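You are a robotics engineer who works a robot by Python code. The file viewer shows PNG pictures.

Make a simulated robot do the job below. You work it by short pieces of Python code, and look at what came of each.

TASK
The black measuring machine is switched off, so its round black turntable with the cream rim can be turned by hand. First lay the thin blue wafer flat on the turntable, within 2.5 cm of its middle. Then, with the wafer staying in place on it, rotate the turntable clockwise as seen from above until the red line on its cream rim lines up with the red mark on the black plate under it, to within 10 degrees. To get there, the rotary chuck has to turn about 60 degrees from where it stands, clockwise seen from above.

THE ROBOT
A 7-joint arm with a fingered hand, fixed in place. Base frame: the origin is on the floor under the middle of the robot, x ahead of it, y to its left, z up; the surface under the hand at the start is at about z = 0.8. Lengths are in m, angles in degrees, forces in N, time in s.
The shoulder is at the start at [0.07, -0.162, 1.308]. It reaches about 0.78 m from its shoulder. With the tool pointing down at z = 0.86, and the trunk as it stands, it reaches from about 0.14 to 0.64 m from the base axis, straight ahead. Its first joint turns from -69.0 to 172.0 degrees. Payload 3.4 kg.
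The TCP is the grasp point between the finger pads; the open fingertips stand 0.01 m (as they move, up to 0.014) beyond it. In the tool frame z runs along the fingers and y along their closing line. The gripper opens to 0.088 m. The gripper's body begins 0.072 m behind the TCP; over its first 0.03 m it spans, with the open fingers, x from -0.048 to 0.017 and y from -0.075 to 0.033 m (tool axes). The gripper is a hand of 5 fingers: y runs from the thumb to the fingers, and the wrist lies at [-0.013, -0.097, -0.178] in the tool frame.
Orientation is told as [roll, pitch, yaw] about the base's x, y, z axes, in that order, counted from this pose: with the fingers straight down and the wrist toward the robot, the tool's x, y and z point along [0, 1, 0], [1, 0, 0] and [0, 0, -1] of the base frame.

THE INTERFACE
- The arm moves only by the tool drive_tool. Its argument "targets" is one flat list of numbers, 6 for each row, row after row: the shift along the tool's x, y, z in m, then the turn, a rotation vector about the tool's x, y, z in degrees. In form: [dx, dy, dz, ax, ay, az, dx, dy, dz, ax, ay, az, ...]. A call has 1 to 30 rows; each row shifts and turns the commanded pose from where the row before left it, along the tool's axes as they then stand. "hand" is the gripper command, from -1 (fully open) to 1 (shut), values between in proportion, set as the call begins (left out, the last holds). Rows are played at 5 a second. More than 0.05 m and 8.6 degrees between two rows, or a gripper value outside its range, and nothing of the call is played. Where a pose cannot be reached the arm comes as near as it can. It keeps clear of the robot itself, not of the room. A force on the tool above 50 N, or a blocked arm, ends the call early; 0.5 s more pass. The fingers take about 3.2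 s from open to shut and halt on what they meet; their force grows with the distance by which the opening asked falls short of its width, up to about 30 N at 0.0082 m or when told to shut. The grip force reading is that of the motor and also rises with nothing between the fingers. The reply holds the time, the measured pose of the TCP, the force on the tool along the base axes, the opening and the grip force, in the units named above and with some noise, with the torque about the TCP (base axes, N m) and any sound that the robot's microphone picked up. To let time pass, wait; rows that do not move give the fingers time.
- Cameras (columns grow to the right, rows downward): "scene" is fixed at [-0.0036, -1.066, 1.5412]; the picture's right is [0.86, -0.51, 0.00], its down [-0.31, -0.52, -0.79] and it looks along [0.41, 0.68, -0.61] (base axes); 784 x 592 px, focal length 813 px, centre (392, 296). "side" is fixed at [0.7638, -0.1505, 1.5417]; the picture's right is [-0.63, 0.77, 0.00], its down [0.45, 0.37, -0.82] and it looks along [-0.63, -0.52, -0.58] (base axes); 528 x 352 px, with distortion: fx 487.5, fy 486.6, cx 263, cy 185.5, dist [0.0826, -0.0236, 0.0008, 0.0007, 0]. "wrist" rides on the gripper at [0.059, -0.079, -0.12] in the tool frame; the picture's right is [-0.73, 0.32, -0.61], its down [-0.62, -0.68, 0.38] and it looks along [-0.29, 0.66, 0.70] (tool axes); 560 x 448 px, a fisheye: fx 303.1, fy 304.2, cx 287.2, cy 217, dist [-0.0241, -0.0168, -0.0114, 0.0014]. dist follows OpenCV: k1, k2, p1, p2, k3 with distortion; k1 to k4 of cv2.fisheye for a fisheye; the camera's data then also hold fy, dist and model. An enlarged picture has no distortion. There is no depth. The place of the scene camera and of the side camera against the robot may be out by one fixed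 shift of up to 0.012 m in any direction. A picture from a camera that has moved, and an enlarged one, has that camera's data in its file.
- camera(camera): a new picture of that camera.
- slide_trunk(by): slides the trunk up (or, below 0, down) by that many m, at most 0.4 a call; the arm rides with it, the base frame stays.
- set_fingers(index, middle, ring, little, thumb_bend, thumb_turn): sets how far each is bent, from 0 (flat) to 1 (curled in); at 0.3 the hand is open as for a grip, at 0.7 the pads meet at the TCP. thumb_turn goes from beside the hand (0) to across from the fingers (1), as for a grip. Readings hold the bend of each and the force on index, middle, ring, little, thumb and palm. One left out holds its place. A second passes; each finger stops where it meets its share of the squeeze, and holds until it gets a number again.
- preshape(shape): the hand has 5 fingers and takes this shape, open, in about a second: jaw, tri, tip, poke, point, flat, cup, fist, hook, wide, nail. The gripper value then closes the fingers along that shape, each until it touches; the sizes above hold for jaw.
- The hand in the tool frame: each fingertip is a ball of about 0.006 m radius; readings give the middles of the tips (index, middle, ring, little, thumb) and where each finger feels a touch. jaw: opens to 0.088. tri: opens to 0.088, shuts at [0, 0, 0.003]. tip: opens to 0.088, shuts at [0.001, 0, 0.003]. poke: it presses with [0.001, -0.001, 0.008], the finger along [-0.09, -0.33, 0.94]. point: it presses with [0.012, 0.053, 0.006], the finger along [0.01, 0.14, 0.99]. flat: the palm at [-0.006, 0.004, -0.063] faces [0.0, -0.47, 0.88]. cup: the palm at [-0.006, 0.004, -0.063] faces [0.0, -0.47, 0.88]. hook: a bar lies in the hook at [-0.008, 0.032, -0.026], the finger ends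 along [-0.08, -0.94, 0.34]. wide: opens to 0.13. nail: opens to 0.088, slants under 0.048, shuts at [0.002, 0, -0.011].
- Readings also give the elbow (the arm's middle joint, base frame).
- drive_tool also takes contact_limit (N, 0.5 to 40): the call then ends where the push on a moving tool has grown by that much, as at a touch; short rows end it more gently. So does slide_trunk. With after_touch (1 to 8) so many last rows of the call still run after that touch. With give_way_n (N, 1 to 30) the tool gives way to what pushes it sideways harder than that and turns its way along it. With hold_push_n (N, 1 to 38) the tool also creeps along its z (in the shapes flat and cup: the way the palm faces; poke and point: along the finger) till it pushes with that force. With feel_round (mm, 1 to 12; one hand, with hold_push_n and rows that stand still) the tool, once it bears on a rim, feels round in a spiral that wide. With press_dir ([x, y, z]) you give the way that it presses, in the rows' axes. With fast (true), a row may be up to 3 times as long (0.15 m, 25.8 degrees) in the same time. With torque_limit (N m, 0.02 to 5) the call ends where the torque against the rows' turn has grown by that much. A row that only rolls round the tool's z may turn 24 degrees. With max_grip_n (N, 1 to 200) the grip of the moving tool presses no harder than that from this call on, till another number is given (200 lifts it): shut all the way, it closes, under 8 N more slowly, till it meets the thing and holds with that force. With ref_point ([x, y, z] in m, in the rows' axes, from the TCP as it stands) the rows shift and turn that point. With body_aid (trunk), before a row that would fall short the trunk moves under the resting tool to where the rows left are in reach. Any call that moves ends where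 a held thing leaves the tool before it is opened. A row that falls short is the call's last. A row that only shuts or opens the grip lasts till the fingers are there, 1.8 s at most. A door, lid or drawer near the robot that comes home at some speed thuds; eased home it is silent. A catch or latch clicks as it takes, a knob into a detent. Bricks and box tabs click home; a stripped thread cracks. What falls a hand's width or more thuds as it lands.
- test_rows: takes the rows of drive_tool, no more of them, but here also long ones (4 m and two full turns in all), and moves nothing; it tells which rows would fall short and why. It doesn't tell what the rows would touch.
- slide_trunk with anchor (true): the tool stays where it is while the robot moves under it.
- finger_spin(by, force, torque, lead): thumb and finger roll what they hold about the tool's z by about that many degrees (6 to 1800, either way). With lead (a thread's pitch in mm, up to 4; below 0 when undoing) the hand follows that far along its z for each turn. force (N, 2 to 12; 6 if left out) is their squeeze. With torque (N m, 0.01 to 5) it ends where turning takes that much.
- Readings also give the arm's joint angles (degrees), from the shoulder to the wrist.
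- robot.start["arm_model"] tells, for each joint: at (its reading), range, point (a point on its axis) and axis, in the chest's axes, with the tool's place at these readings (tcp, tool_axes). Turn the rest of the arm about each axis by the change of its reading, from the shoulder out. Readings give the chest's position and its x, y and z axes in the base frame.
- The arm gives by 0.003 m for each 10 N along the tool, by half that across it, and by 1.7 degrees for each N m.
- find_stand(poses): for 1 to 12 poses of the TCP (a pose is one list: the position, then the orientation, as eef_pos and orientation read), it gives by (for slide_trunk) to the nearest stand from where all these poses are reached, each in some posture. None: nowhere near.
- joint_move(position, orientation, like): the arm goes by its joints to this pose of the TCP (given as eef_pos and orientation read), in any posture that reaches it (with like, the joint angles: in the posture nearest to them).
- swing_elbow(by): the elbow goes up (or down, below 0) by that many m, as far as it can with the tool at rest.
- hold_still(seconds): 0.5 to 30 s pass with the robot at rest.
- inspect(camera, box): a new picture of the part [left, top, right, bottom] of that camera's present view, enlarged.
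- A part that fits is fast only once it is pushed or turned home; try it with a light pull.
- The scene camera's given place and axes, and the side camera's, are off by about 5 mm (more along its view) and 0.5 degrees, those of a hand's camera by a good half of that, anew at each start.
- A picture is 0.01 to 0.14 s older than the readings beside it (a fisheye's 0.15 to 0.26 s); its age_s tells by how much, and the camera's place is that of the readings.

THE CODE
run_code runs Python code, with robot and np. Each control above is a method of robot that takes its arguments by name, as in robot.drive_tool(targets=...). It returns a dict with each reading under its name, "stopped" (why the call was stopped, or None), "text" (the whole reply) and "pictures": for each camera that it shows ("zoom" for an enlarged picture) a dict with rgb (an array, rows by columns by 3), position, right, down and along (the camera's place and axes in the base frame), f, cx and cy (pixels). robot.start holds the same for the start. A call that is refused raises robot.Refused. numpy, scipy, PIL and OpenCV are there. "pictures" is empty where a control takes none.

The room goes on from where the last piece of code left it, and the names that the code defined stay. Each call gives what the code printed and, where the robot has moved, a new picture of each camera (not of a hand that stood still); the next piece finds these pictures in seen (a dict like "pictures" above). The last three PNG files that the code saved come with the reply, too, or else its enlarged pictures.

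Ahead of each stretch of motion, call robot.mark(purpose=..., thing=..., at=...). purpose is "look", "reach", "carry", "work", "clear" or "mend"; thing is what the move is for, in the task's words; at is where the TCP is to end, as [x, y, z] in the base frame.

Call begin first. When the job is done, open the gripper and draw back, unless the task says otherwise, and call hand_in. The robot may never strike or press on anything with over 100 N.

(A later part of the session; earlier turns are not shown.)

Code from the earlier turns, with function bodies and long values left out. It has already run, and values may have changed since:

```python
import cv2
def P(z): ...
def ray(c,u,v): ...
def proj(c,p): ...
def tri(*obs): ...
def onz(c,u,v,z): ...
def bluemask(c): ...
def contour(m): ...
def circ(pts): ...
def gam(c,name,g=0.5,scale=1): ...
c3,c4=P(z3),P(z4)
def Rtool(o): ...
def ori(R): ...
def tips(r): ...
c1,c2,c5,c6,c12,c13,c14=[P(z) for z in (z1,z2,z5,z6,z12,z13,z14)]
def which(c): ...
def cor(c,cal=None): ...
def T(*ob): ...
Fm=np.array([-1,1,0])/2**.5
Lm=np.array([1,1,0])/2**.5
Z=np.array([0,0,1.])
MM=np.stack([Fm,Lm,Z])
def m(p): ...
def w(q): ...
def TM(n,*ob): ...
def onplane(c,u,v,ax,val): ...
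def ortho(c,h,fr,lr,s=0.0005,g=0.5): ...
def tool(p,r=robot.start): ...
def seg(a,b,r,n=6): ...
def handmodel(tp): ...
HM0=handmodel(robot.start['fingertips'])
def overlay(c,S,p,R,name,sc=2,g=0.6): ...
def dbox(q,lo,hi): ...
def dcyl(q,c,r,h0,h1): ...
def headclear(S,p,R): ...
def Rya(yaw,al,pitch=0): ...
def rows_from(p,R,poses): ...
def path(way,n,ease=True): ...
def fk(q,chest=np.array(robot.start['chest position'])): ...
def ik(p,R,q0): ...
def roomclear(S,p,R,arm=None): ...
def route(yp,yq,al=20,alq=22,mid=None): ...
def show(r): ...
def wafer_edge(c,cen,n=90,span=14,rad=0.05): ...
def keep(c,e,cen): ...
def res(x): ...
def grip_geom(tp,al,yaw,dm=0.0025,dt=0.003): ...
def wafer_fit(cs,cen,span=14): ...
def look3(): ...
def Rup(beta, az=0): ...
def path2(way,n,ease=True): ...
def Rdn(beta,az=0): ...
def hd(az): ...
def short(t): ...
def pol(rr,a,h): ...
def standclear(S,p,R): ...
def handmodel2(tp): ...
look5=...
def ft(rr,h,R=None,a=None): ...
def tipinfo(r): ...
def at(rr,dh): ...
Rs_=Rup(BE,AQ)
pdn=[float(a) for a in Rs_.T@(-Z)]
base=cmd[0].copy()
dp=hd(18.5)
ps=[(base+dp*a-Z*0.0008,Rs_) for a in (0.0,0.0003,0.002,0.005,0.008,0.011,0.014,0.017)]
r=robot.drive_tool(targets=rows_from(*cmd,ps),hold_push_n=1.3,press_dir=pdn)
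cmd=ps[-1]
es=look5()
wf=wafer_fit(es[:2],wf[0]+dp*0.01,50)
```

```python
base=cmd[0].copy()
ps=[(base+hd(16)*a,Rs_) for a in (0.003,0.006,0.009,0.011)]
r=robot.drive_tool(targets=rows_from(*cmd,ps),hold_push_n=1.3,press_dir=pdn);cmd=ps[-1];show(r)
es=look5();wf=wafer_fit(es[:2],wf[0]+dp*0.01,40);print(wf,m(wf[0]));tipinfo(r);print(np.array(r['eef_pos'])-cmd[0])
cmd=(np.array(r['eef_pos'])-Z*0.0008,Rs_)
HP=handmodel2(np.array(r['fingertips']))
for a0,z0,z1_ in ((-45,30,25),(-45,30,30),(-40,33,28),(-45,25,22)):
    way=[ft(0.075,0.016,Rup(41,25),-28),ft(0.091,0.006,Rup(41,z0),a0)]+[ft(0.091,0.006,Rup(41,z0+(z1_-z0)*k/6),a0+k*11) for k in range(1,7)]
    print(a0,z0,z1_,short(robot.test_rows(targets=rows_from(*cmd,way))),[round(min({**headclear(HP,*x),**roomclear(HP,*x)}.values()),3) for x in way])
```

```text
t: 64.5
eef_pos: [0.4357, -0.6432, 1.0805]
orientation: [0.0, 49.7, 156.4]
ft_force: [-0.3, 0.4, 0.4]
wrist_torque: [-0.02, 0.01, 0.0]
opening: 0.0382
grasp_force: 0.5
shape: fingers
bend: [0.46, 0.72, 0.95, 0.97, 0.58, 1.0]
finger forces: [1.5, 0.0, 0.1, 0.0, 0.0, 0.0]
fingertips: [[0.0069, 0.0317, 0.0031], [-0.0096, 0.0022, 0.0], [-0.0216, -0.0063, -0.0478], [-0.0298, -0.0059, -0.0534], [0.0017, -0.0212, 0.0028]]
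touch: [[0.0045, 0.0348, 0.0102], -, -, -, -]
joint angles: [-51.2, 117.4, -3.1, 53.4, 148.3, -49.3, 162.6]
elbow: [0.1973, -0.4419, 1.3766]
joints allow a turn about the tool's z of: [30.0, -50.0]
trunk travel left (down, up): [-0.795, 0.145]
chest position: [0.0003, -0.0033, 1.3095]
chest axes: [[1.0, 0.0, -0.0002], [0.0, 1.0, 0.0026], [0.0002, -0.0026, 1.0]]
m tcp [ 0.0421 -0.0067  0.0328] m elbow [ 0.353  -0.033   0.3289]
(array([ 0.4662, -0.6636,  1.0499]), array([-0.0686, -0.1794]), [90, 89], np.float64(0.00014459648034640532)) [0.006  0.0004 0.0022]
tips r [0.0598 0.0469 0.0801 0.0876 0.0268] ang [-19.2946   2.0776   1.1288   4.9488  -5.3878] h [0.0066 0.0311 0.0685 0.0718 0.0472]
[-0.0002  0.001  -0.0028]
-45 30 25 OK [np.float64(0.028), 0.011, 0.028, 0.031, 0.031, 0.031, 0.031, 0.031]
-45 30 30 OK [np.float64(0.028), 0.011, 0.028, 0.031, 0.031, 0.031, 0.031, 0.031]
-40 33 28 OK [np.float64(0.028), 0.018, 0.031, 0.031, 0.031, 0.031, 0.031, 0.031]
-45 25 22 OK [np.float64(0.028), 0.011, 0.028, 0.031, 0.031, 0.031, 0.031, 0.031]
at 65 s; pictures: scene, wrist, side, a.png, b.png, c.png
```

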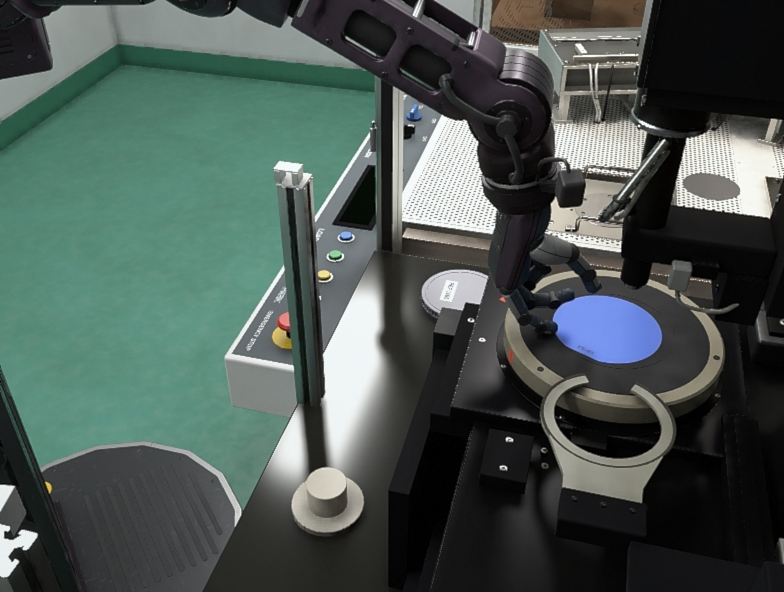

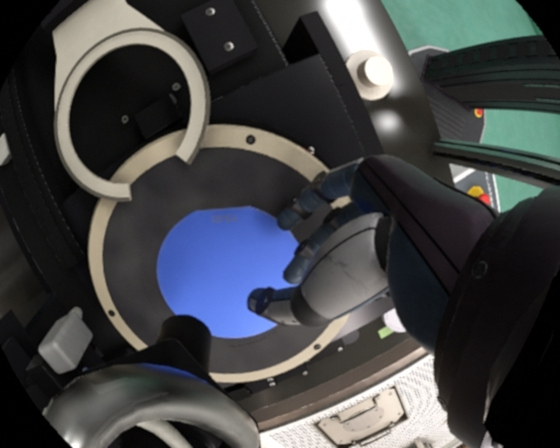

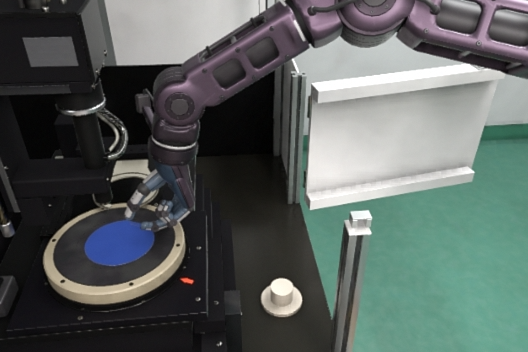

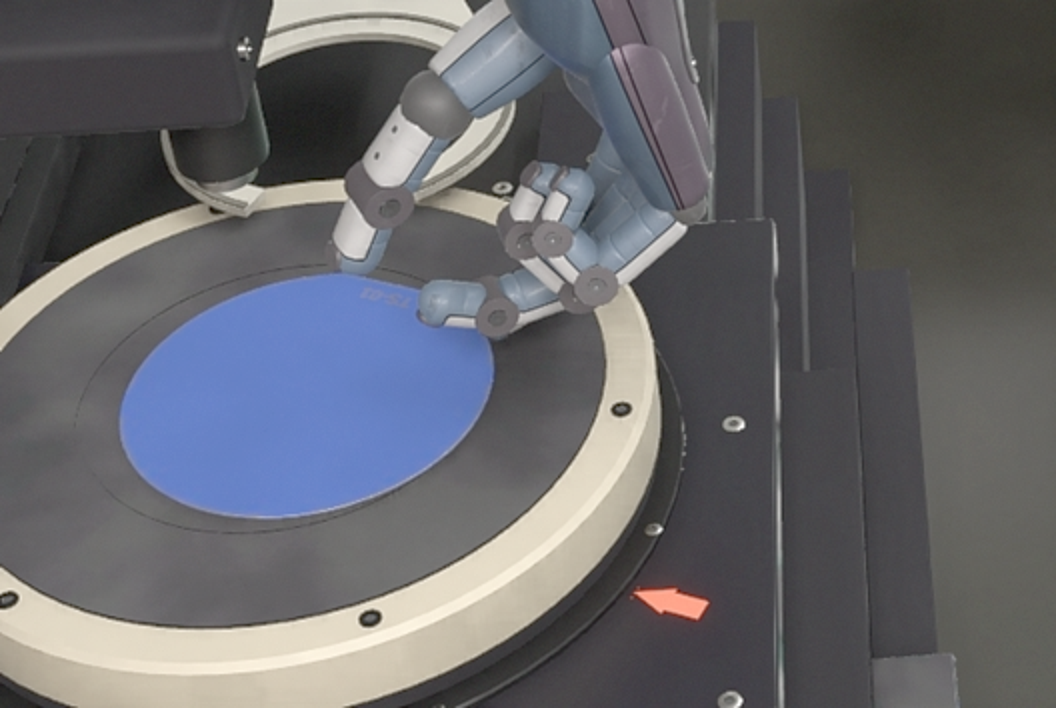

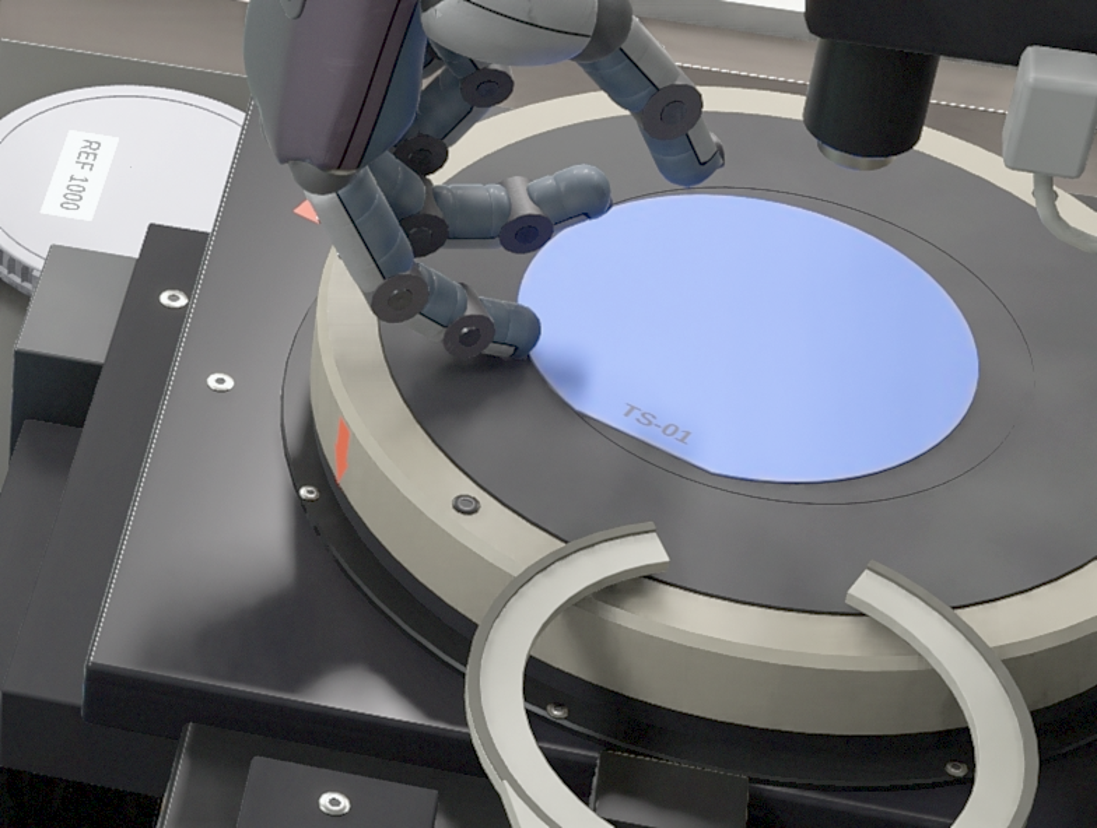

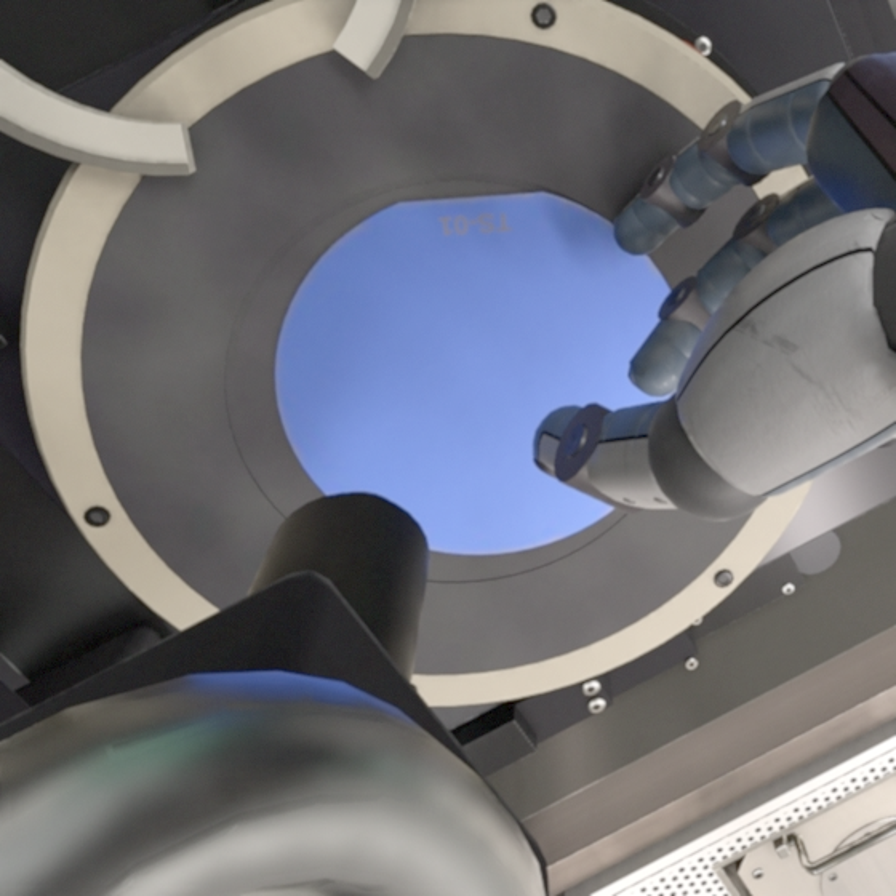

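```python
def redangle():
    c=P(robot.inspect(camera='scene',box=[470,265,640,393]));s=P(robot.inspect(camera='side',box=[110,215,230,305]))
    return c,s
fm=np.array([0.0068,0.0322,0.0032]);A0=-39
def arc(a,h=0.0062): return ft(0.0915,h,Rup(43,32-(a-A0)*7/58),a)
ps=path2([cmd,ft(0.072,0.015,Rup(41,22),-22),arc(A0,0.014),arc(A0)],8)
print([round(min({**headclear(HP,*x),**roomclear(HP,*x)}.values()),3) for x in ps+[arc(A0+k*10) for k in range(1,7)]])
t=robot.test_rows(targets=rows_from(*cmd,ps+[arc(A0+k*11) for k in range(1,7)]));print(short(t))
assert short(t)=='OK'
robot.mark(purpose='reach',thing='turntable',at=[float(a) for a in ps[-1][0]])
r=robot.drive_tool(targets=rows_from(*cmd,ps));cmd=ps[-1];print(r['stopped'],r['finger forces']);tipinfo(r);print(np.array(r['eef_pos'])-cmd[0])
q=m(tips(r)[0]);assert 0.086<np.hypot(q[0],q[1])<0.096 and not r['stopped']
robot.mark(purpose='work',thing='turntable',at=[float(a) for a in arc(A0+59)[0]])
ps=[arc(A0+a) for a in (0,0,0,0.7,2.5,5,8,11,14,17,20,23,26,28.5,30)]
pdn=[float(a) for a in cmd[1].T@(-Z)]
r=robot.drive_tool(targets=rows_from(*cmd,ps),hold_push_n=4,press_dir=pdn);cmd=ps[-1];show(r);tipinfo(r)
es=look5();wf=wafer_fit(es[:2],wf[0],30);print(wf,m(wf[0]))
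```

```text
[np.float64(0.024), np.float64(0.028), np.float64(0.03), np.float64(0.033), 0.026, 0.021, 0.02, 0.02, 0.031, 0.031, 0.031, 0.031, 0.031, 0.031]
OK
None [1.2, 0.1, 0.0, 0.0, 0.0, 0.0]
tips r [0.09   0.0718 0.1026 0.1086 0.0542] ang [-39.8537 -28.5025 -22.776  -18.8778 -39.1907] h [0.0063 0.0301 0.0685 0.072  0.0456]
[ 0.0009 -0.0011 -0.0001]
t: 69.9
eef_pos: [0.4165, -0.6159, 1.0761]
orientation: [0.6, 47.5, 164.3]
ft_force: [0.9, -0.9, 3.4]
wrist_torque: [-0.03, 0.05, -0.03]
opening: 0.0343
grasp_force: 1.9
shape: fingers
bend: [0.5, 0.72, 0.95, 0.97, 0.58, 1.0]
finger forces: [3.0, 0.1, 0.0, 0.0, 0.0, 0.0]
fingertips: [[0.0075, 0.0279, 0.0031], [-0.0096, 0.0022, 0.0], [-0.0216, -0.0063, -0.0478], [-0.0298, -0.0059, -0.0534], [0.0017, -0.0212, 0.0028]]
touch: [[0.0045, 0.031, 0.0084], -, -, -, -]
joint angles: [-38.2, 116.0, -11.7, 66.4, 140.7, -46.6, 162.1]
elbow: [0.1733, -0.4452, 1.3954]
joints allow a turn about the tool's z of: [40.0, -50.0]
trunk travel left (down, up): [-0.796, 0.144]
chest position: [0.0001, -0.0031, 1.3096]
chest axes: [[1.0, 0.0, -0.0001], [0.0, 1.0, 0.0024], [0.0001, -0.0024, 1.0]]
m tcp [ 0.075  -0.001   0.0284] m elbow [ 0.3676 -0.0523  0.3477]
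tips r [0.0872 0.0812 0.1127 0.1207 0.0601] ang [-10.3692   4.7286   1.6277   3.9324   5.2667] h [0.0058 0.0267 0.0652 0.0686 0.0422]
(array([ 0.4692, -0.6622,  1.0499]), array([-0.2033, -0.2112]), [89, 89], np.float64(0.00011850217788399176)) [0.0049 0.0036 0.0022]
at 70 s; pictures: scene, wrist, side, a.png, b.png, c.png
```

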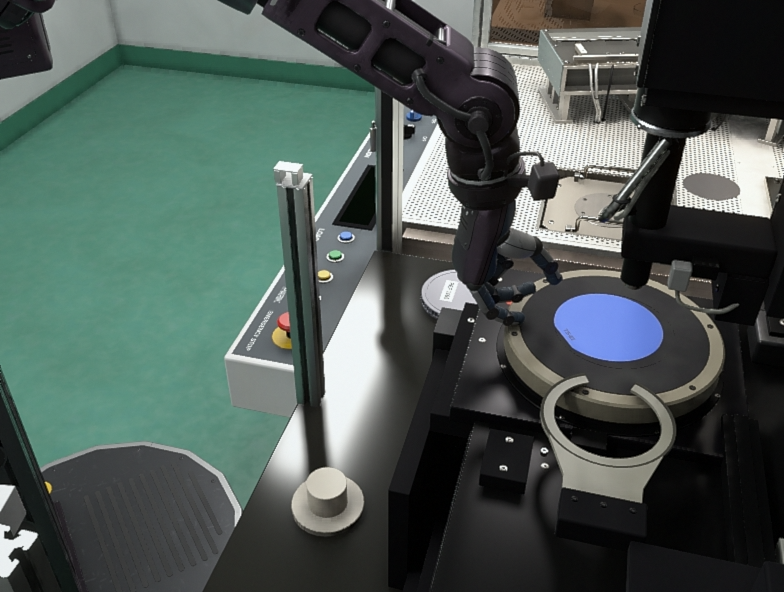

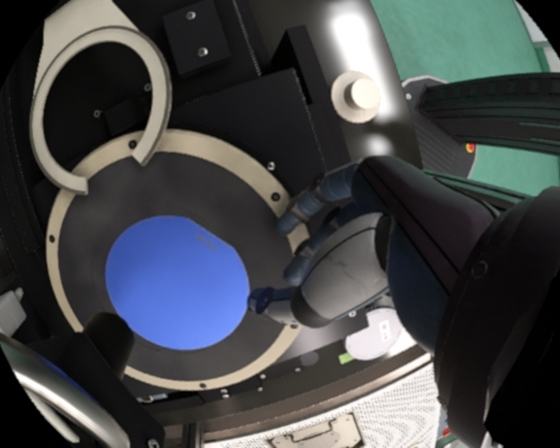

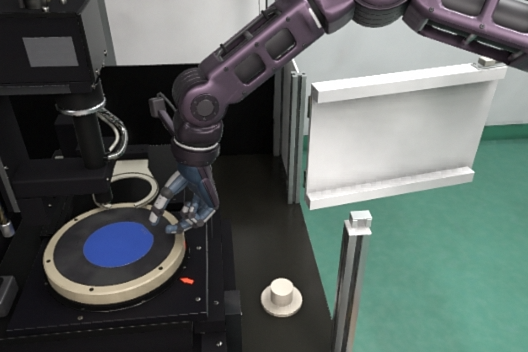

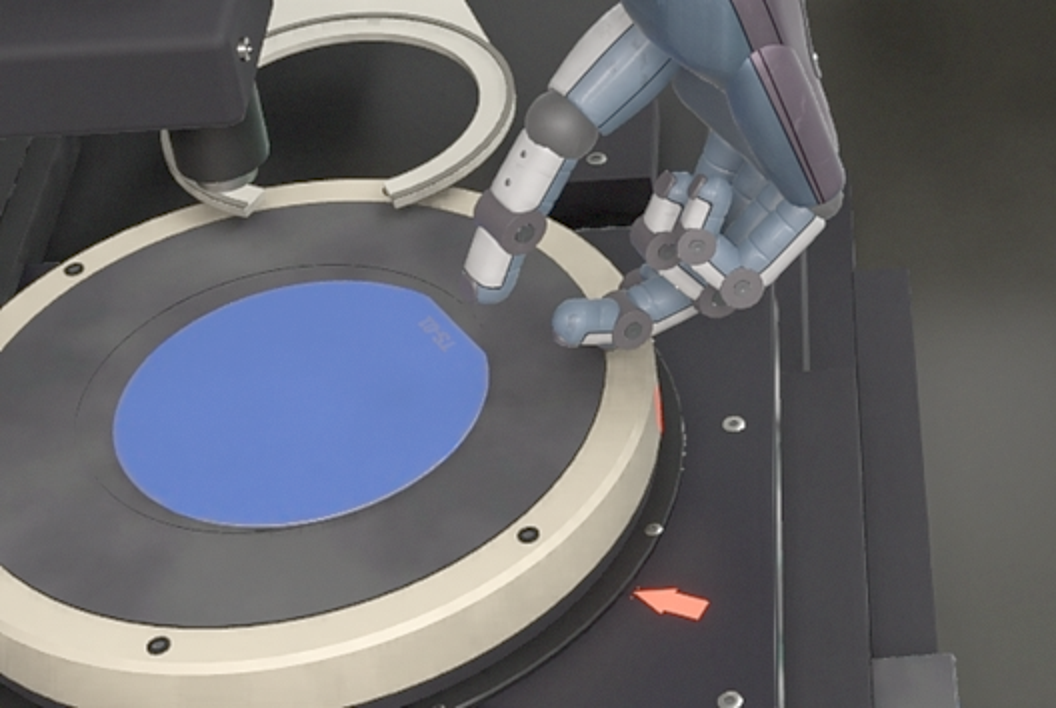

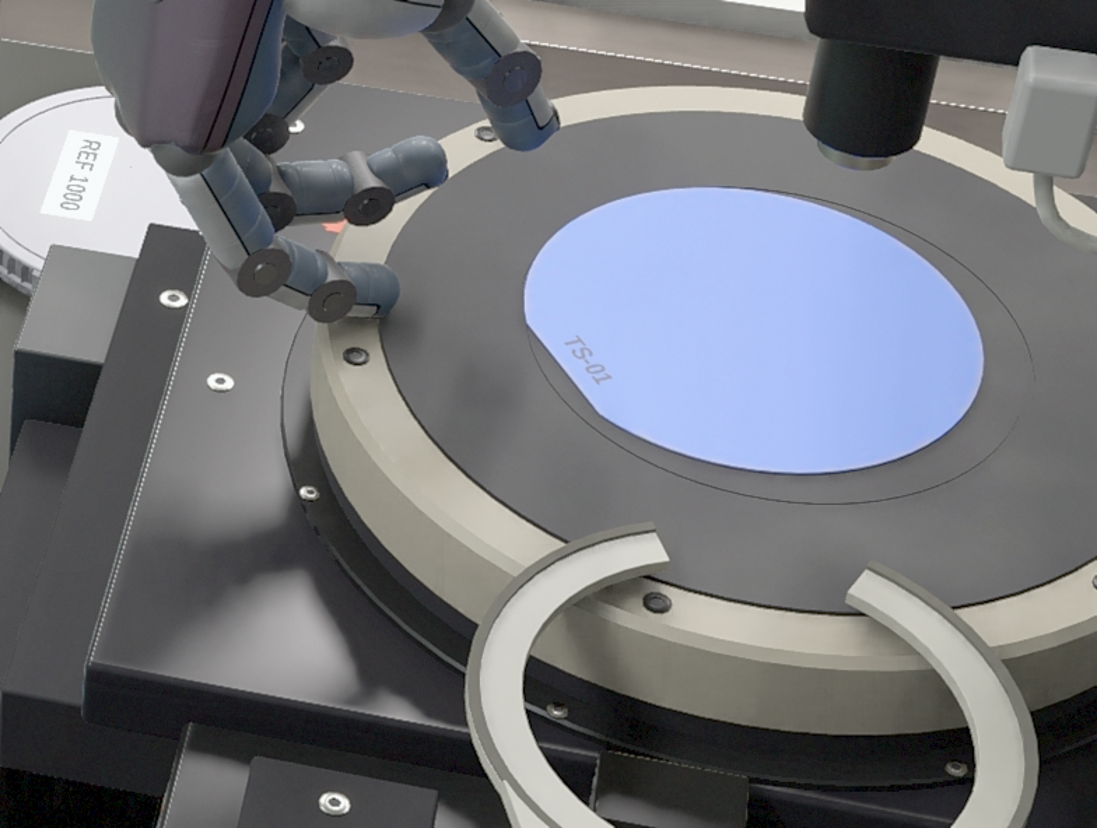

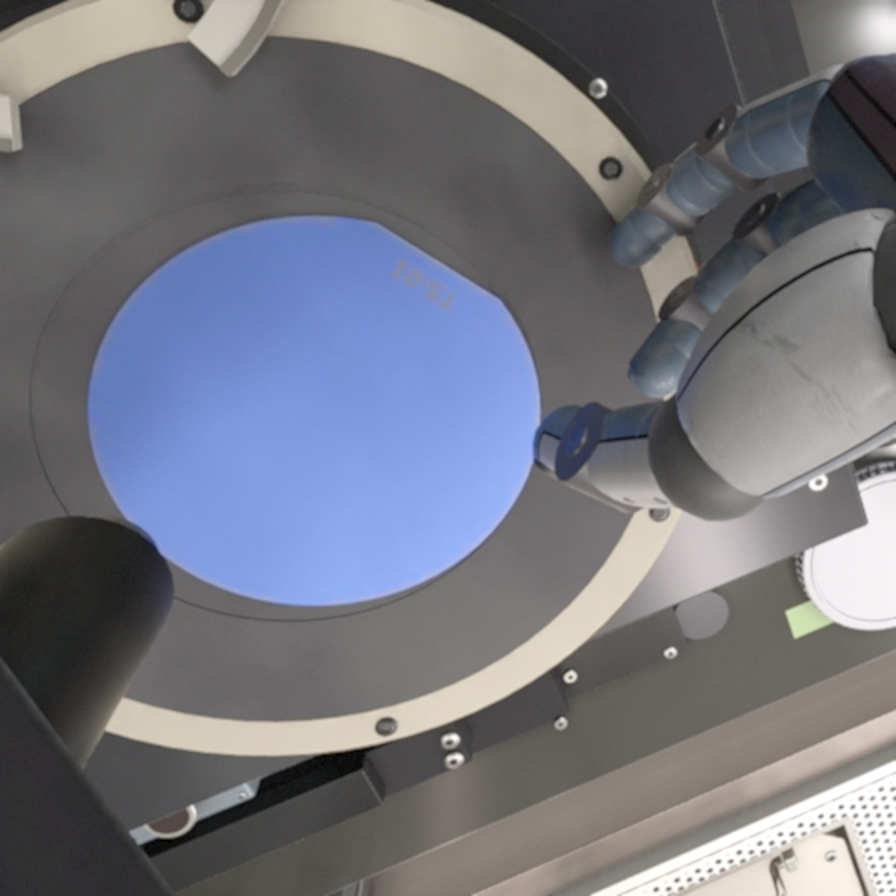

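```python
g1,g2,g3=es
def ang(q): return np.degrees(np.arctan2(q[1],q[0]))
a1=ang(onplane(g2,356/1.4,356/1.4,2,0.0007))+51.6;a2=ang(onplane(g1,528/2,535/2,2,0.0007))-8.1
line0=ang(m(T((c3,211,343),(c12,222/1.4,266/1.4))[0]))/2+ang(m(T((c3,209,368),(c12,185/1.4,266/1.4))[0]))/2
mark=ang(onplane(g1,637/2,594/2,2,-0.031));mark2=ang(onplane(g1,704/2,610/2,2,-0.031))
print(a1,a2,line0,mark,mark2)
left=(mark+mark2)/2-(line0+(a1+a2)/2);print('left',left)
assert 22<left<36
tt=np.linspace(0,1,12)[1:];tt=0.4*tt+0.6*(3*tt**2-2*tt**3)
ps=[arc(A0+30+left*a) for a in tt]
pdn=[float(a) for a in cmd[1].T@(-Z)]
r=robot.drive_tool(targets=rows_from(*cmd,ps),hold_push_n=3.5,press_dir=pdn);cmd=ps[-1];show(r);tipinfo(r)
es=look5();wf=wafer_fit(es[:2],wf[0],30);print(wf,m(wf[0]))
```

```text
33.33506366491968 33.50225738919593 -30.808145173200153 30.084762465648918 28.992507665035657
left 26.92811971148463
t: 72.5
eef_pos: [0.4507, -0.5887, 1.0777]
orientation: [0.3, 47.6, 160.8]
ft_force: [0.0, 0.2, 3.0]
wrist_torque: [-0.08, 0.04, -0.03]
opening: 0.0341
grasp_force: 1.8
shape: fingers
bend: [0.5, 0.72, 0.95, 0.97, 0.58, 1.0]
finger forces: [2.7, 0.1, 0.0, 0.1, 0.1, 0.0]
fingertips: [[0.0075, 0.0279, 0.0031], [-0.0096, 0.0022, 0.0], [-0.0216, -0.0063, -0.0478], [-0.0298, -0.0059, -0.0534], [0.0017, -0.0212, 0.0028]]
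touch: [[0.0043, 0.0301, 0.0083], -, -, -, -]
joint angles: [-44.8, 121.2, -7.1, 67.6, 142.8, -44.3, 170.0]
elbow: [0.201, -0.4274, 1.4006]
joints allow a turn about the tool's z of: [30.0, -40.0]
trunk travel left (down, up): [-0.796, 0.144]
chest position: [0.0002, -0.0031, 1.3095]
chest axes: [[1.0, 0.0, -0.0001], [0.0, 1.0, 0.0024], [0.0001, -0.0024, 1.0]]
m tcp [0.07   0.0424 0.03  ] m elbow [ 0.3606 -0.0201  0.3529]
tips r [0.0865 0.0908 0.1179 0.127  0.0726] ang [19.2168 33.7516 24.3582 25.2217 41.3559] h [0.0073 0.0283 0.0668 0.0703 0.0438]
(array([ 0.472 , -0.6623,  1.0498]), array([-0.2725, -0.1781]), [81, 89], np.float64(0.00011578796628209861)) [0.0029 0.0054 0.0021]
at 73 s; pictures: scene, wrist, side, a.png, b.png, c.png
```

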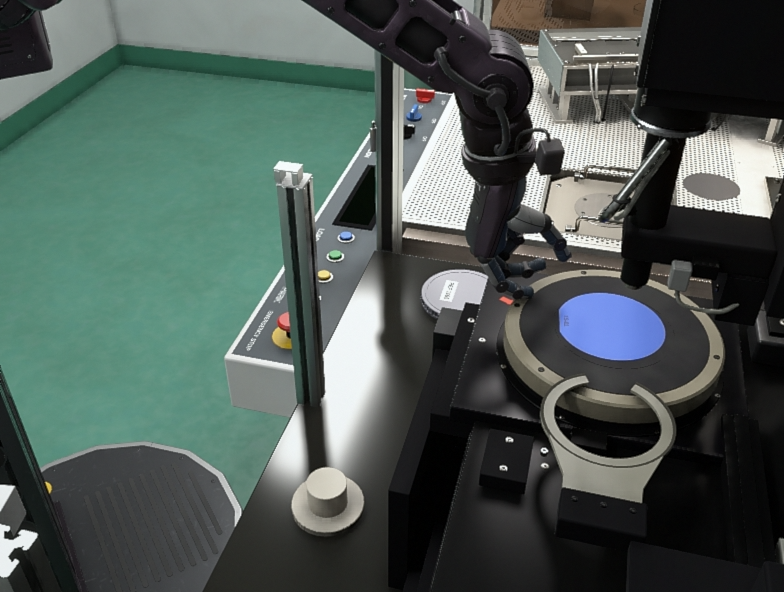

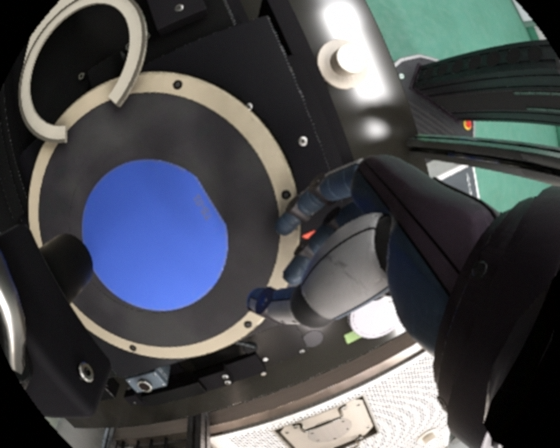

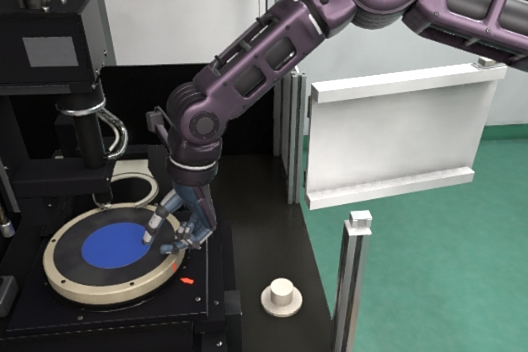

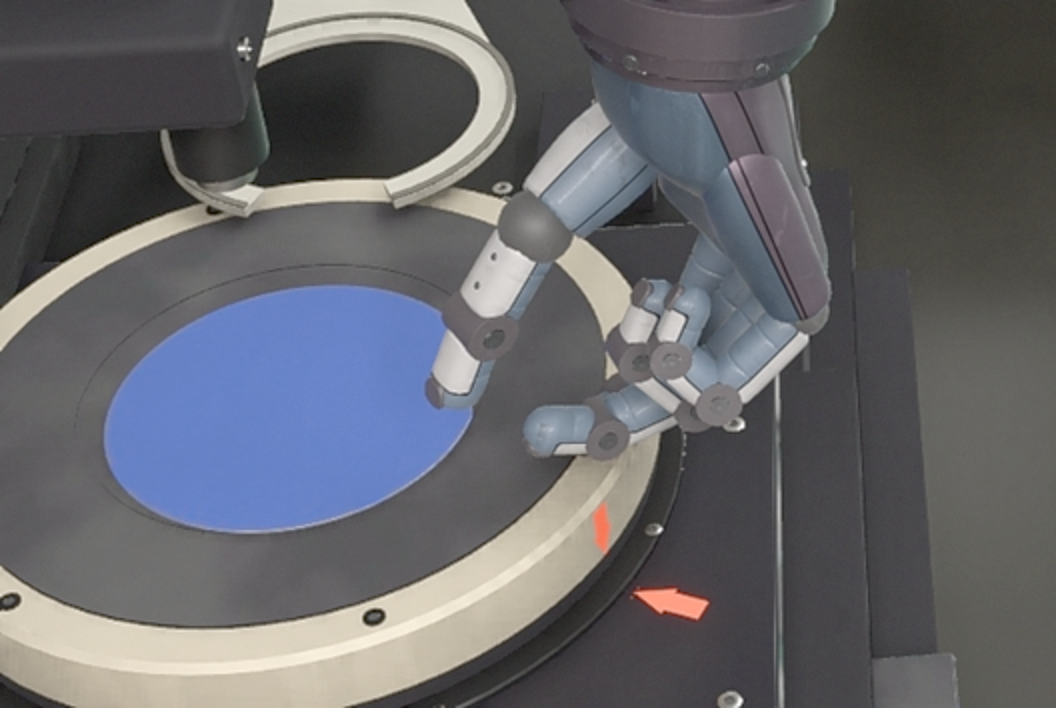

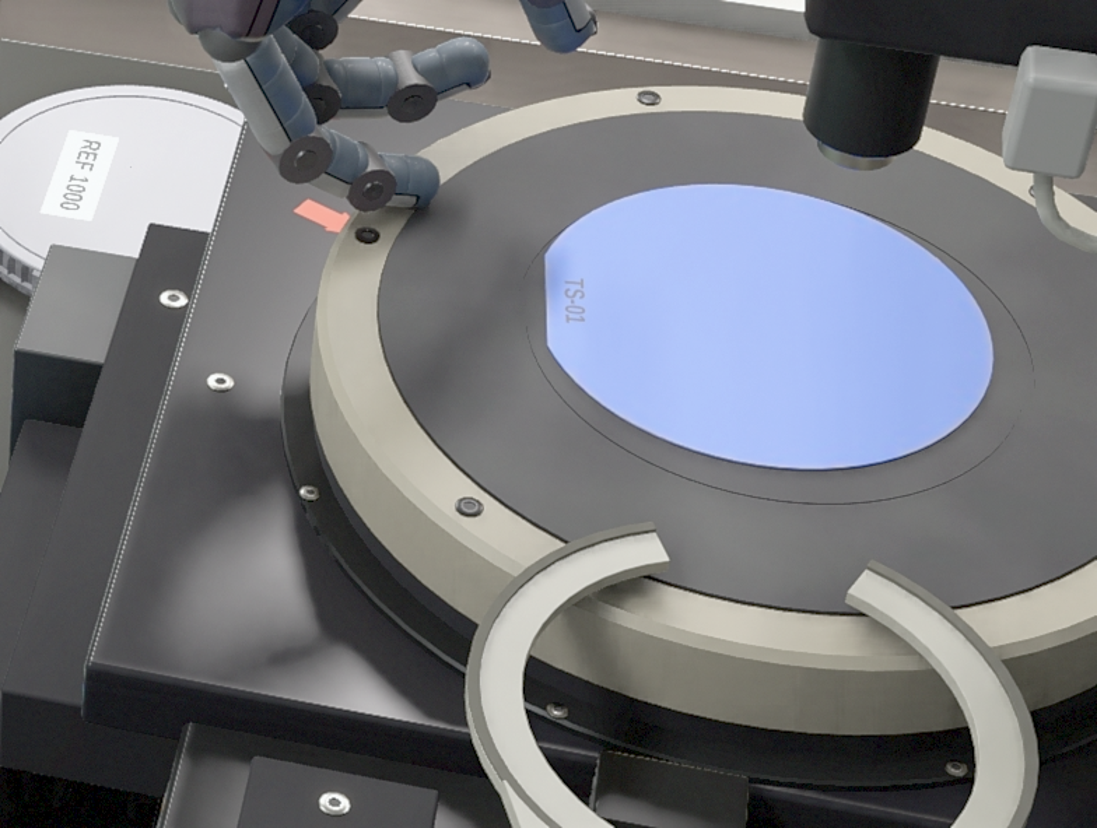

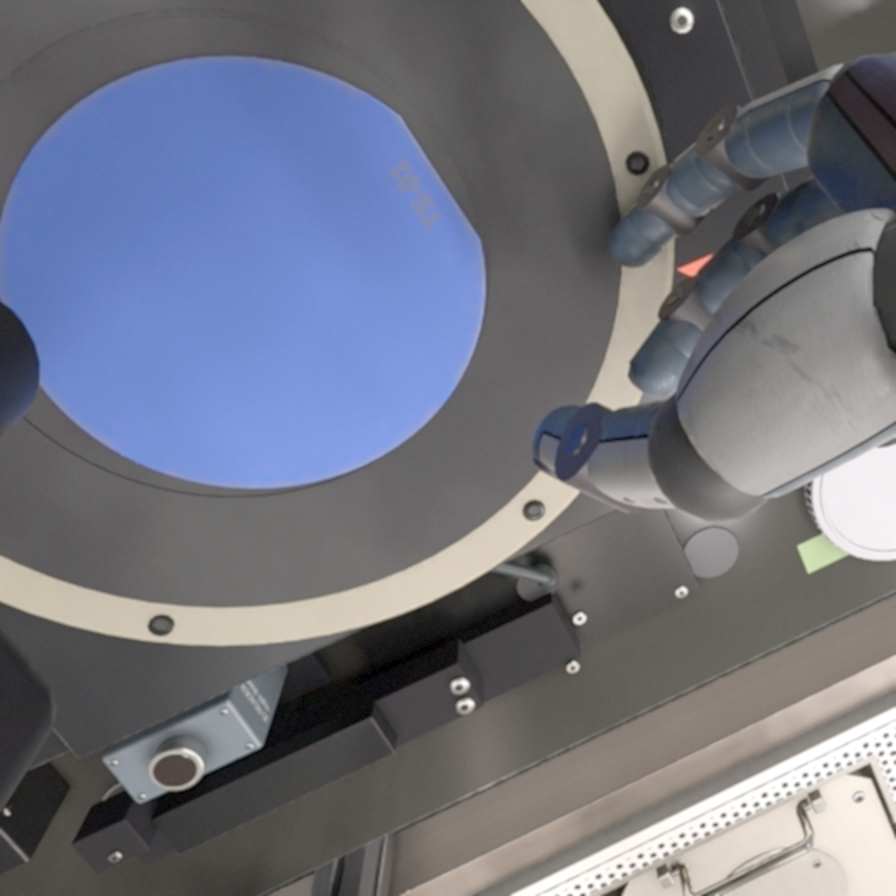

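```python
cmd=(np.array(r['eef_pos'])-Z*0.001,cmd[1])
end=w((0.165,-0.02,0.105));Re=Rup(43,30)
robot.mark(purpose='clear',thing='turntable',at=[float(a) for a in end])
pa=[(cmd[0]+Z*h+Fm*f,cmd[1]) for h,f in ((0.004,0),(0.011,0),(0.021,0.001),(0.031,0.005))]
pb=path2([pa[-1],(pa[-1][0]+Z*0.025+Fm*0.035-Lm*0.02,Rup(43,27)),(end,Re)],10)
t=robot.test_rows(targets=rows_from(*cmd,pa+pb));print(short(t),[round(min({**headclear(HM0,*x),**roomclear(HM0,*x)}.values()),3) for x in pa+pb])
assert short(t)=='OK'
r=robot.drive_tool(targets=rows_from(*cmd,pa));cmd=pa[-1];print(r['stopped'])
r=robot.drive_tool(targets=rows_from(*cmd,pb),hand=-1);cmd=pb[-1];show(r)
es=look5();wf=wafer_fit(es[:2],wf[0],30);print(wf,m(wf[0]),np.linalg.norm(m(wf[0])[:2]))
s=P(robot.inspect(camera='side',box=[135,240,223,299]));im=s['rgb'].astype(int)
mk=((im[...,0]-im[...,1]>70)&(im[...,0]>170)).astype(np.uint8);n,lab,stt,cen=cv2.connectedComponentsWithStats(mk)
big=sorted([i for i in range(1,n) if stt[i,4]>80],key=lambda i:cen[i,1]);print([cen[i] for i in big])
o,dd=ray(cor(s),*cen[big[0]]);o=m(o);dd=MM@dd;tt=min(np.roots([dd[:2]@dd[:2],2*o[:2]@dd[:2],o[:2]@o[:2]-0.1**2]).real)
print('line',ang(o+dd*tt),(o+dd*tt)[2],'mark',ang(onplane(s,*cen[big[1]],2,-0.031)))
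gam(s,'c.png',0.7,2)
```

```text
OK [0.017, 0.024, 0.034, np.float64(0.039), np.float64(0.044), np.float64(0.049), np.float64(0.056), np.float64(0.066), np.float64(0.074), np.float64(0.078), np.float64(0.083), np.float64(0.088), np.float64(0.094), np.float64(0.098)]
None
t: 76.2
eef_pos: [0.3374, -0.5649, 1.1497]
orientation: [0.0, 47.8, 165.2]
ft_force: [-0.2, 0.1, -0.1]
wrist_torque: [-0.02, 0.01, 0.01]
opening: 0.0866
grasp_force: 0.0
shape: tri
bend: [0.3, 0.3, 0.95, 0.96, 0.3, 0.97]
finger forces: [0.0, 0.0, 0.0, 0.0, 0.0, 0.0]
fingertips: [[0.0066, 0.0499, 0.0024], [-0.0069, 0.0497, 0.0031], [-0.0216, -0.0063, -0.0478], [-0.0311, -0.0077, -0.0519], [-0.0007, -0.0498, 0.0008]]
joint angles: [1.4, 127.9, -44.6, 96.0, 136.6, -42.6, 167.3]
elbow: [0.0854, -0.4165, 1.4851]
joints allow a turn about the tool's z of: [40.0, -30.0]
trunk travel left (down, up): [-0.796, 0.144]
chest position: [-0.0004, -0.0029, 1.3091]
chest axes: [[1.0, 0.0, 0.0003], [0.0, 1.0, 0.0026], [-0.0003, -0.0026, 1.0]]
m tcp [ 0.1669 -0.0209  0.102 ] m elbow [ 0.4501 -0.0941  0.4374]
(array([ 0.472 , -0.6623,  1.0498]), array([-0.2959, -0.1603]), [90, 90], np.float64(0.00013597975639880952)) [0.0029 0.0055 0.0021] 0.006176439371234713
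[array([234.6398, 161.0236]), array([314.3683, 243.7078])]
line 29.72926473565706 -0.010395414607889397 mark 29.34801341293322
at 76 s; pictures: scene, wrist, side, a.png, b.png, c.png
```

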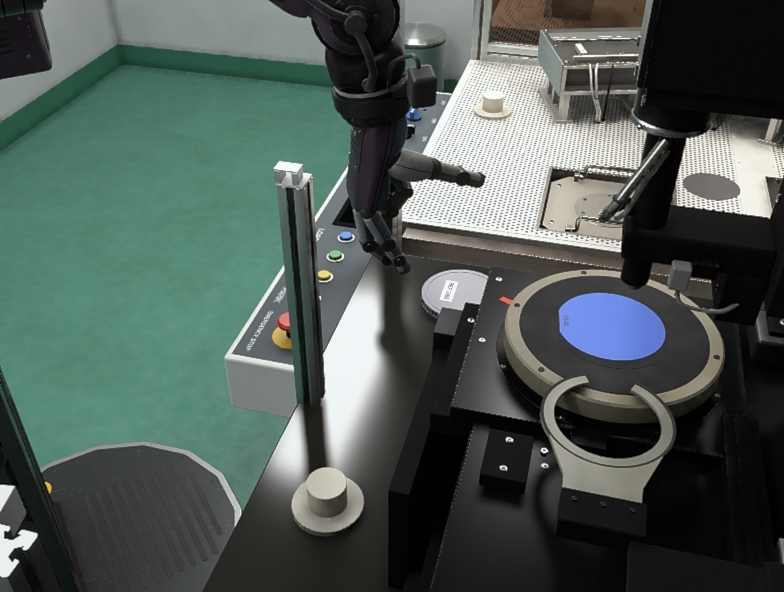

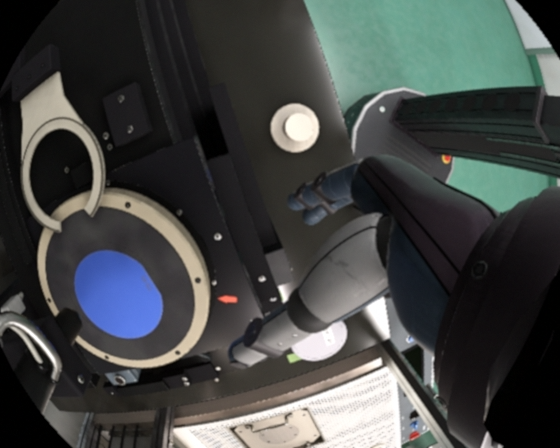

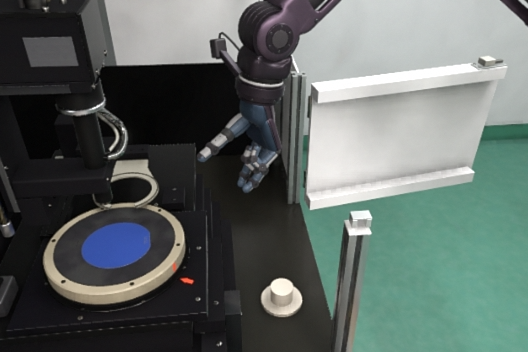

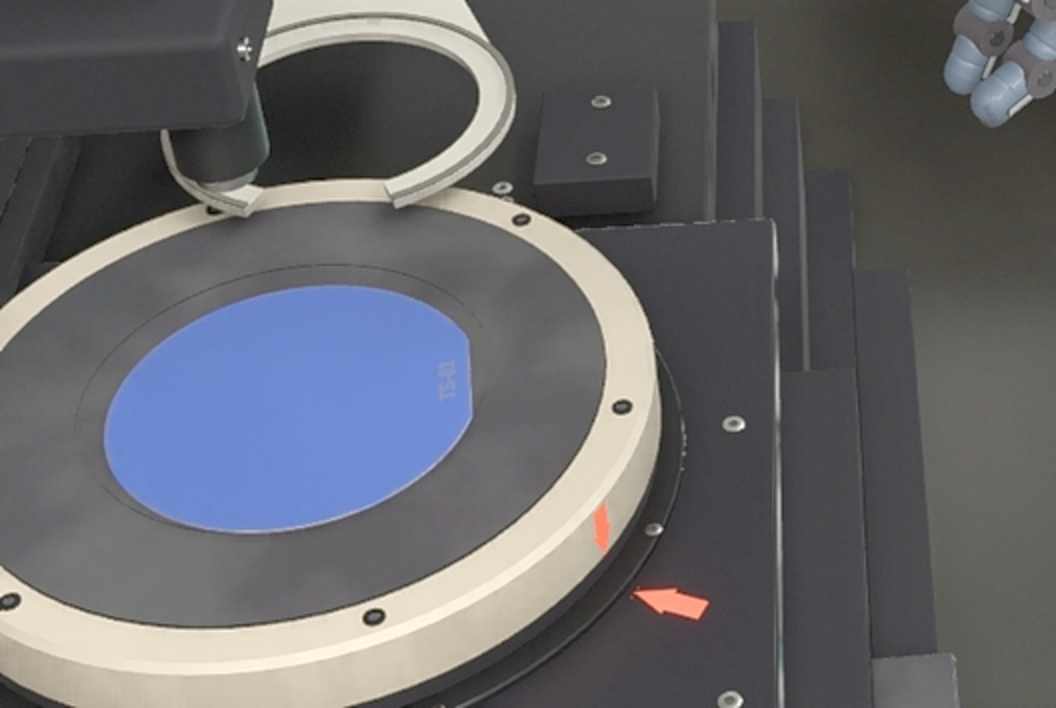

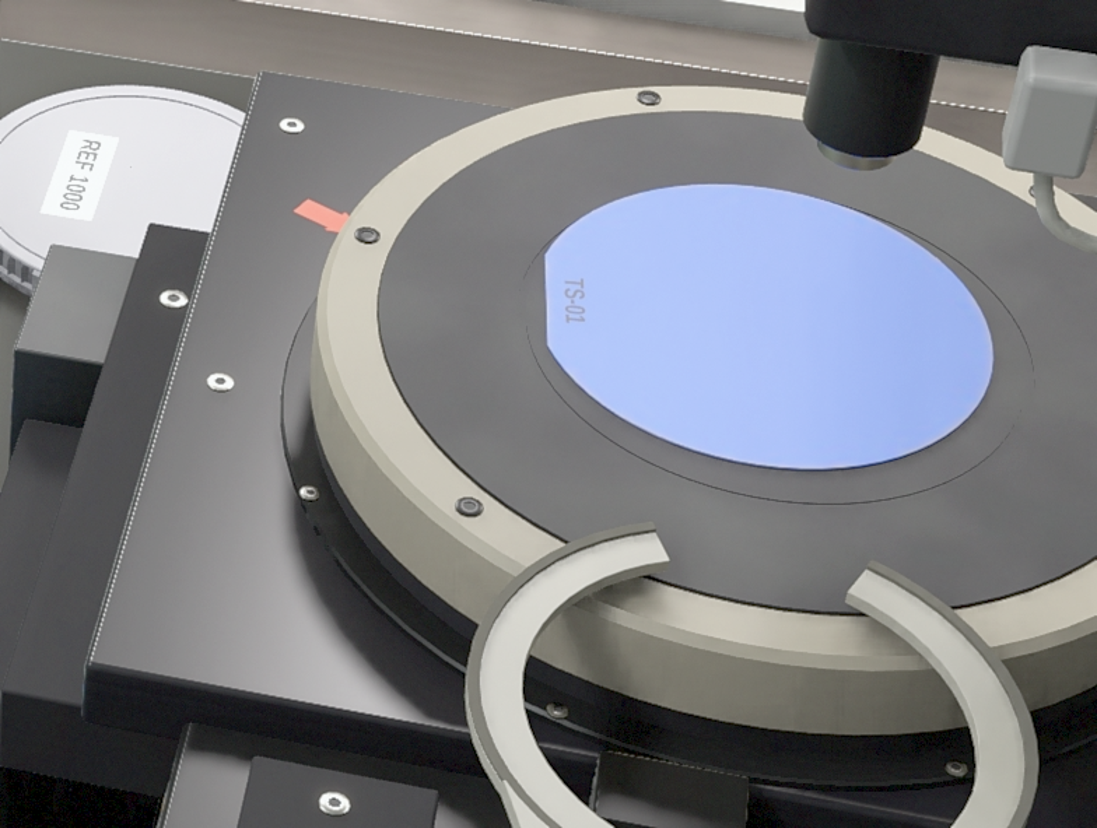

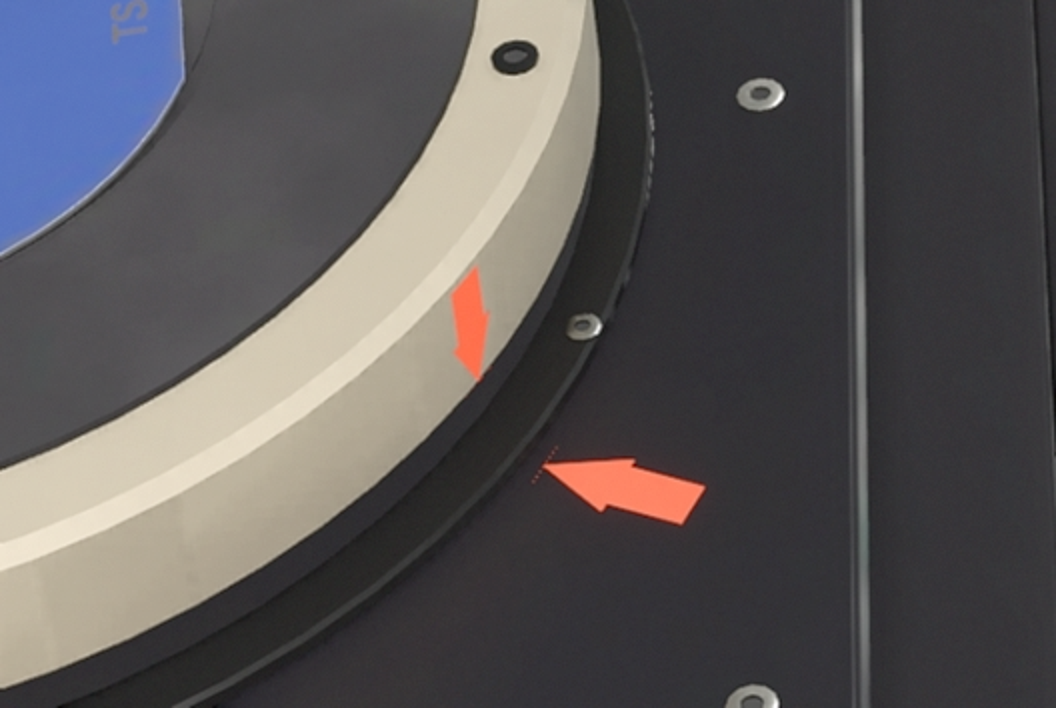

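Request:
hand_in()

```text
Handed in.
```

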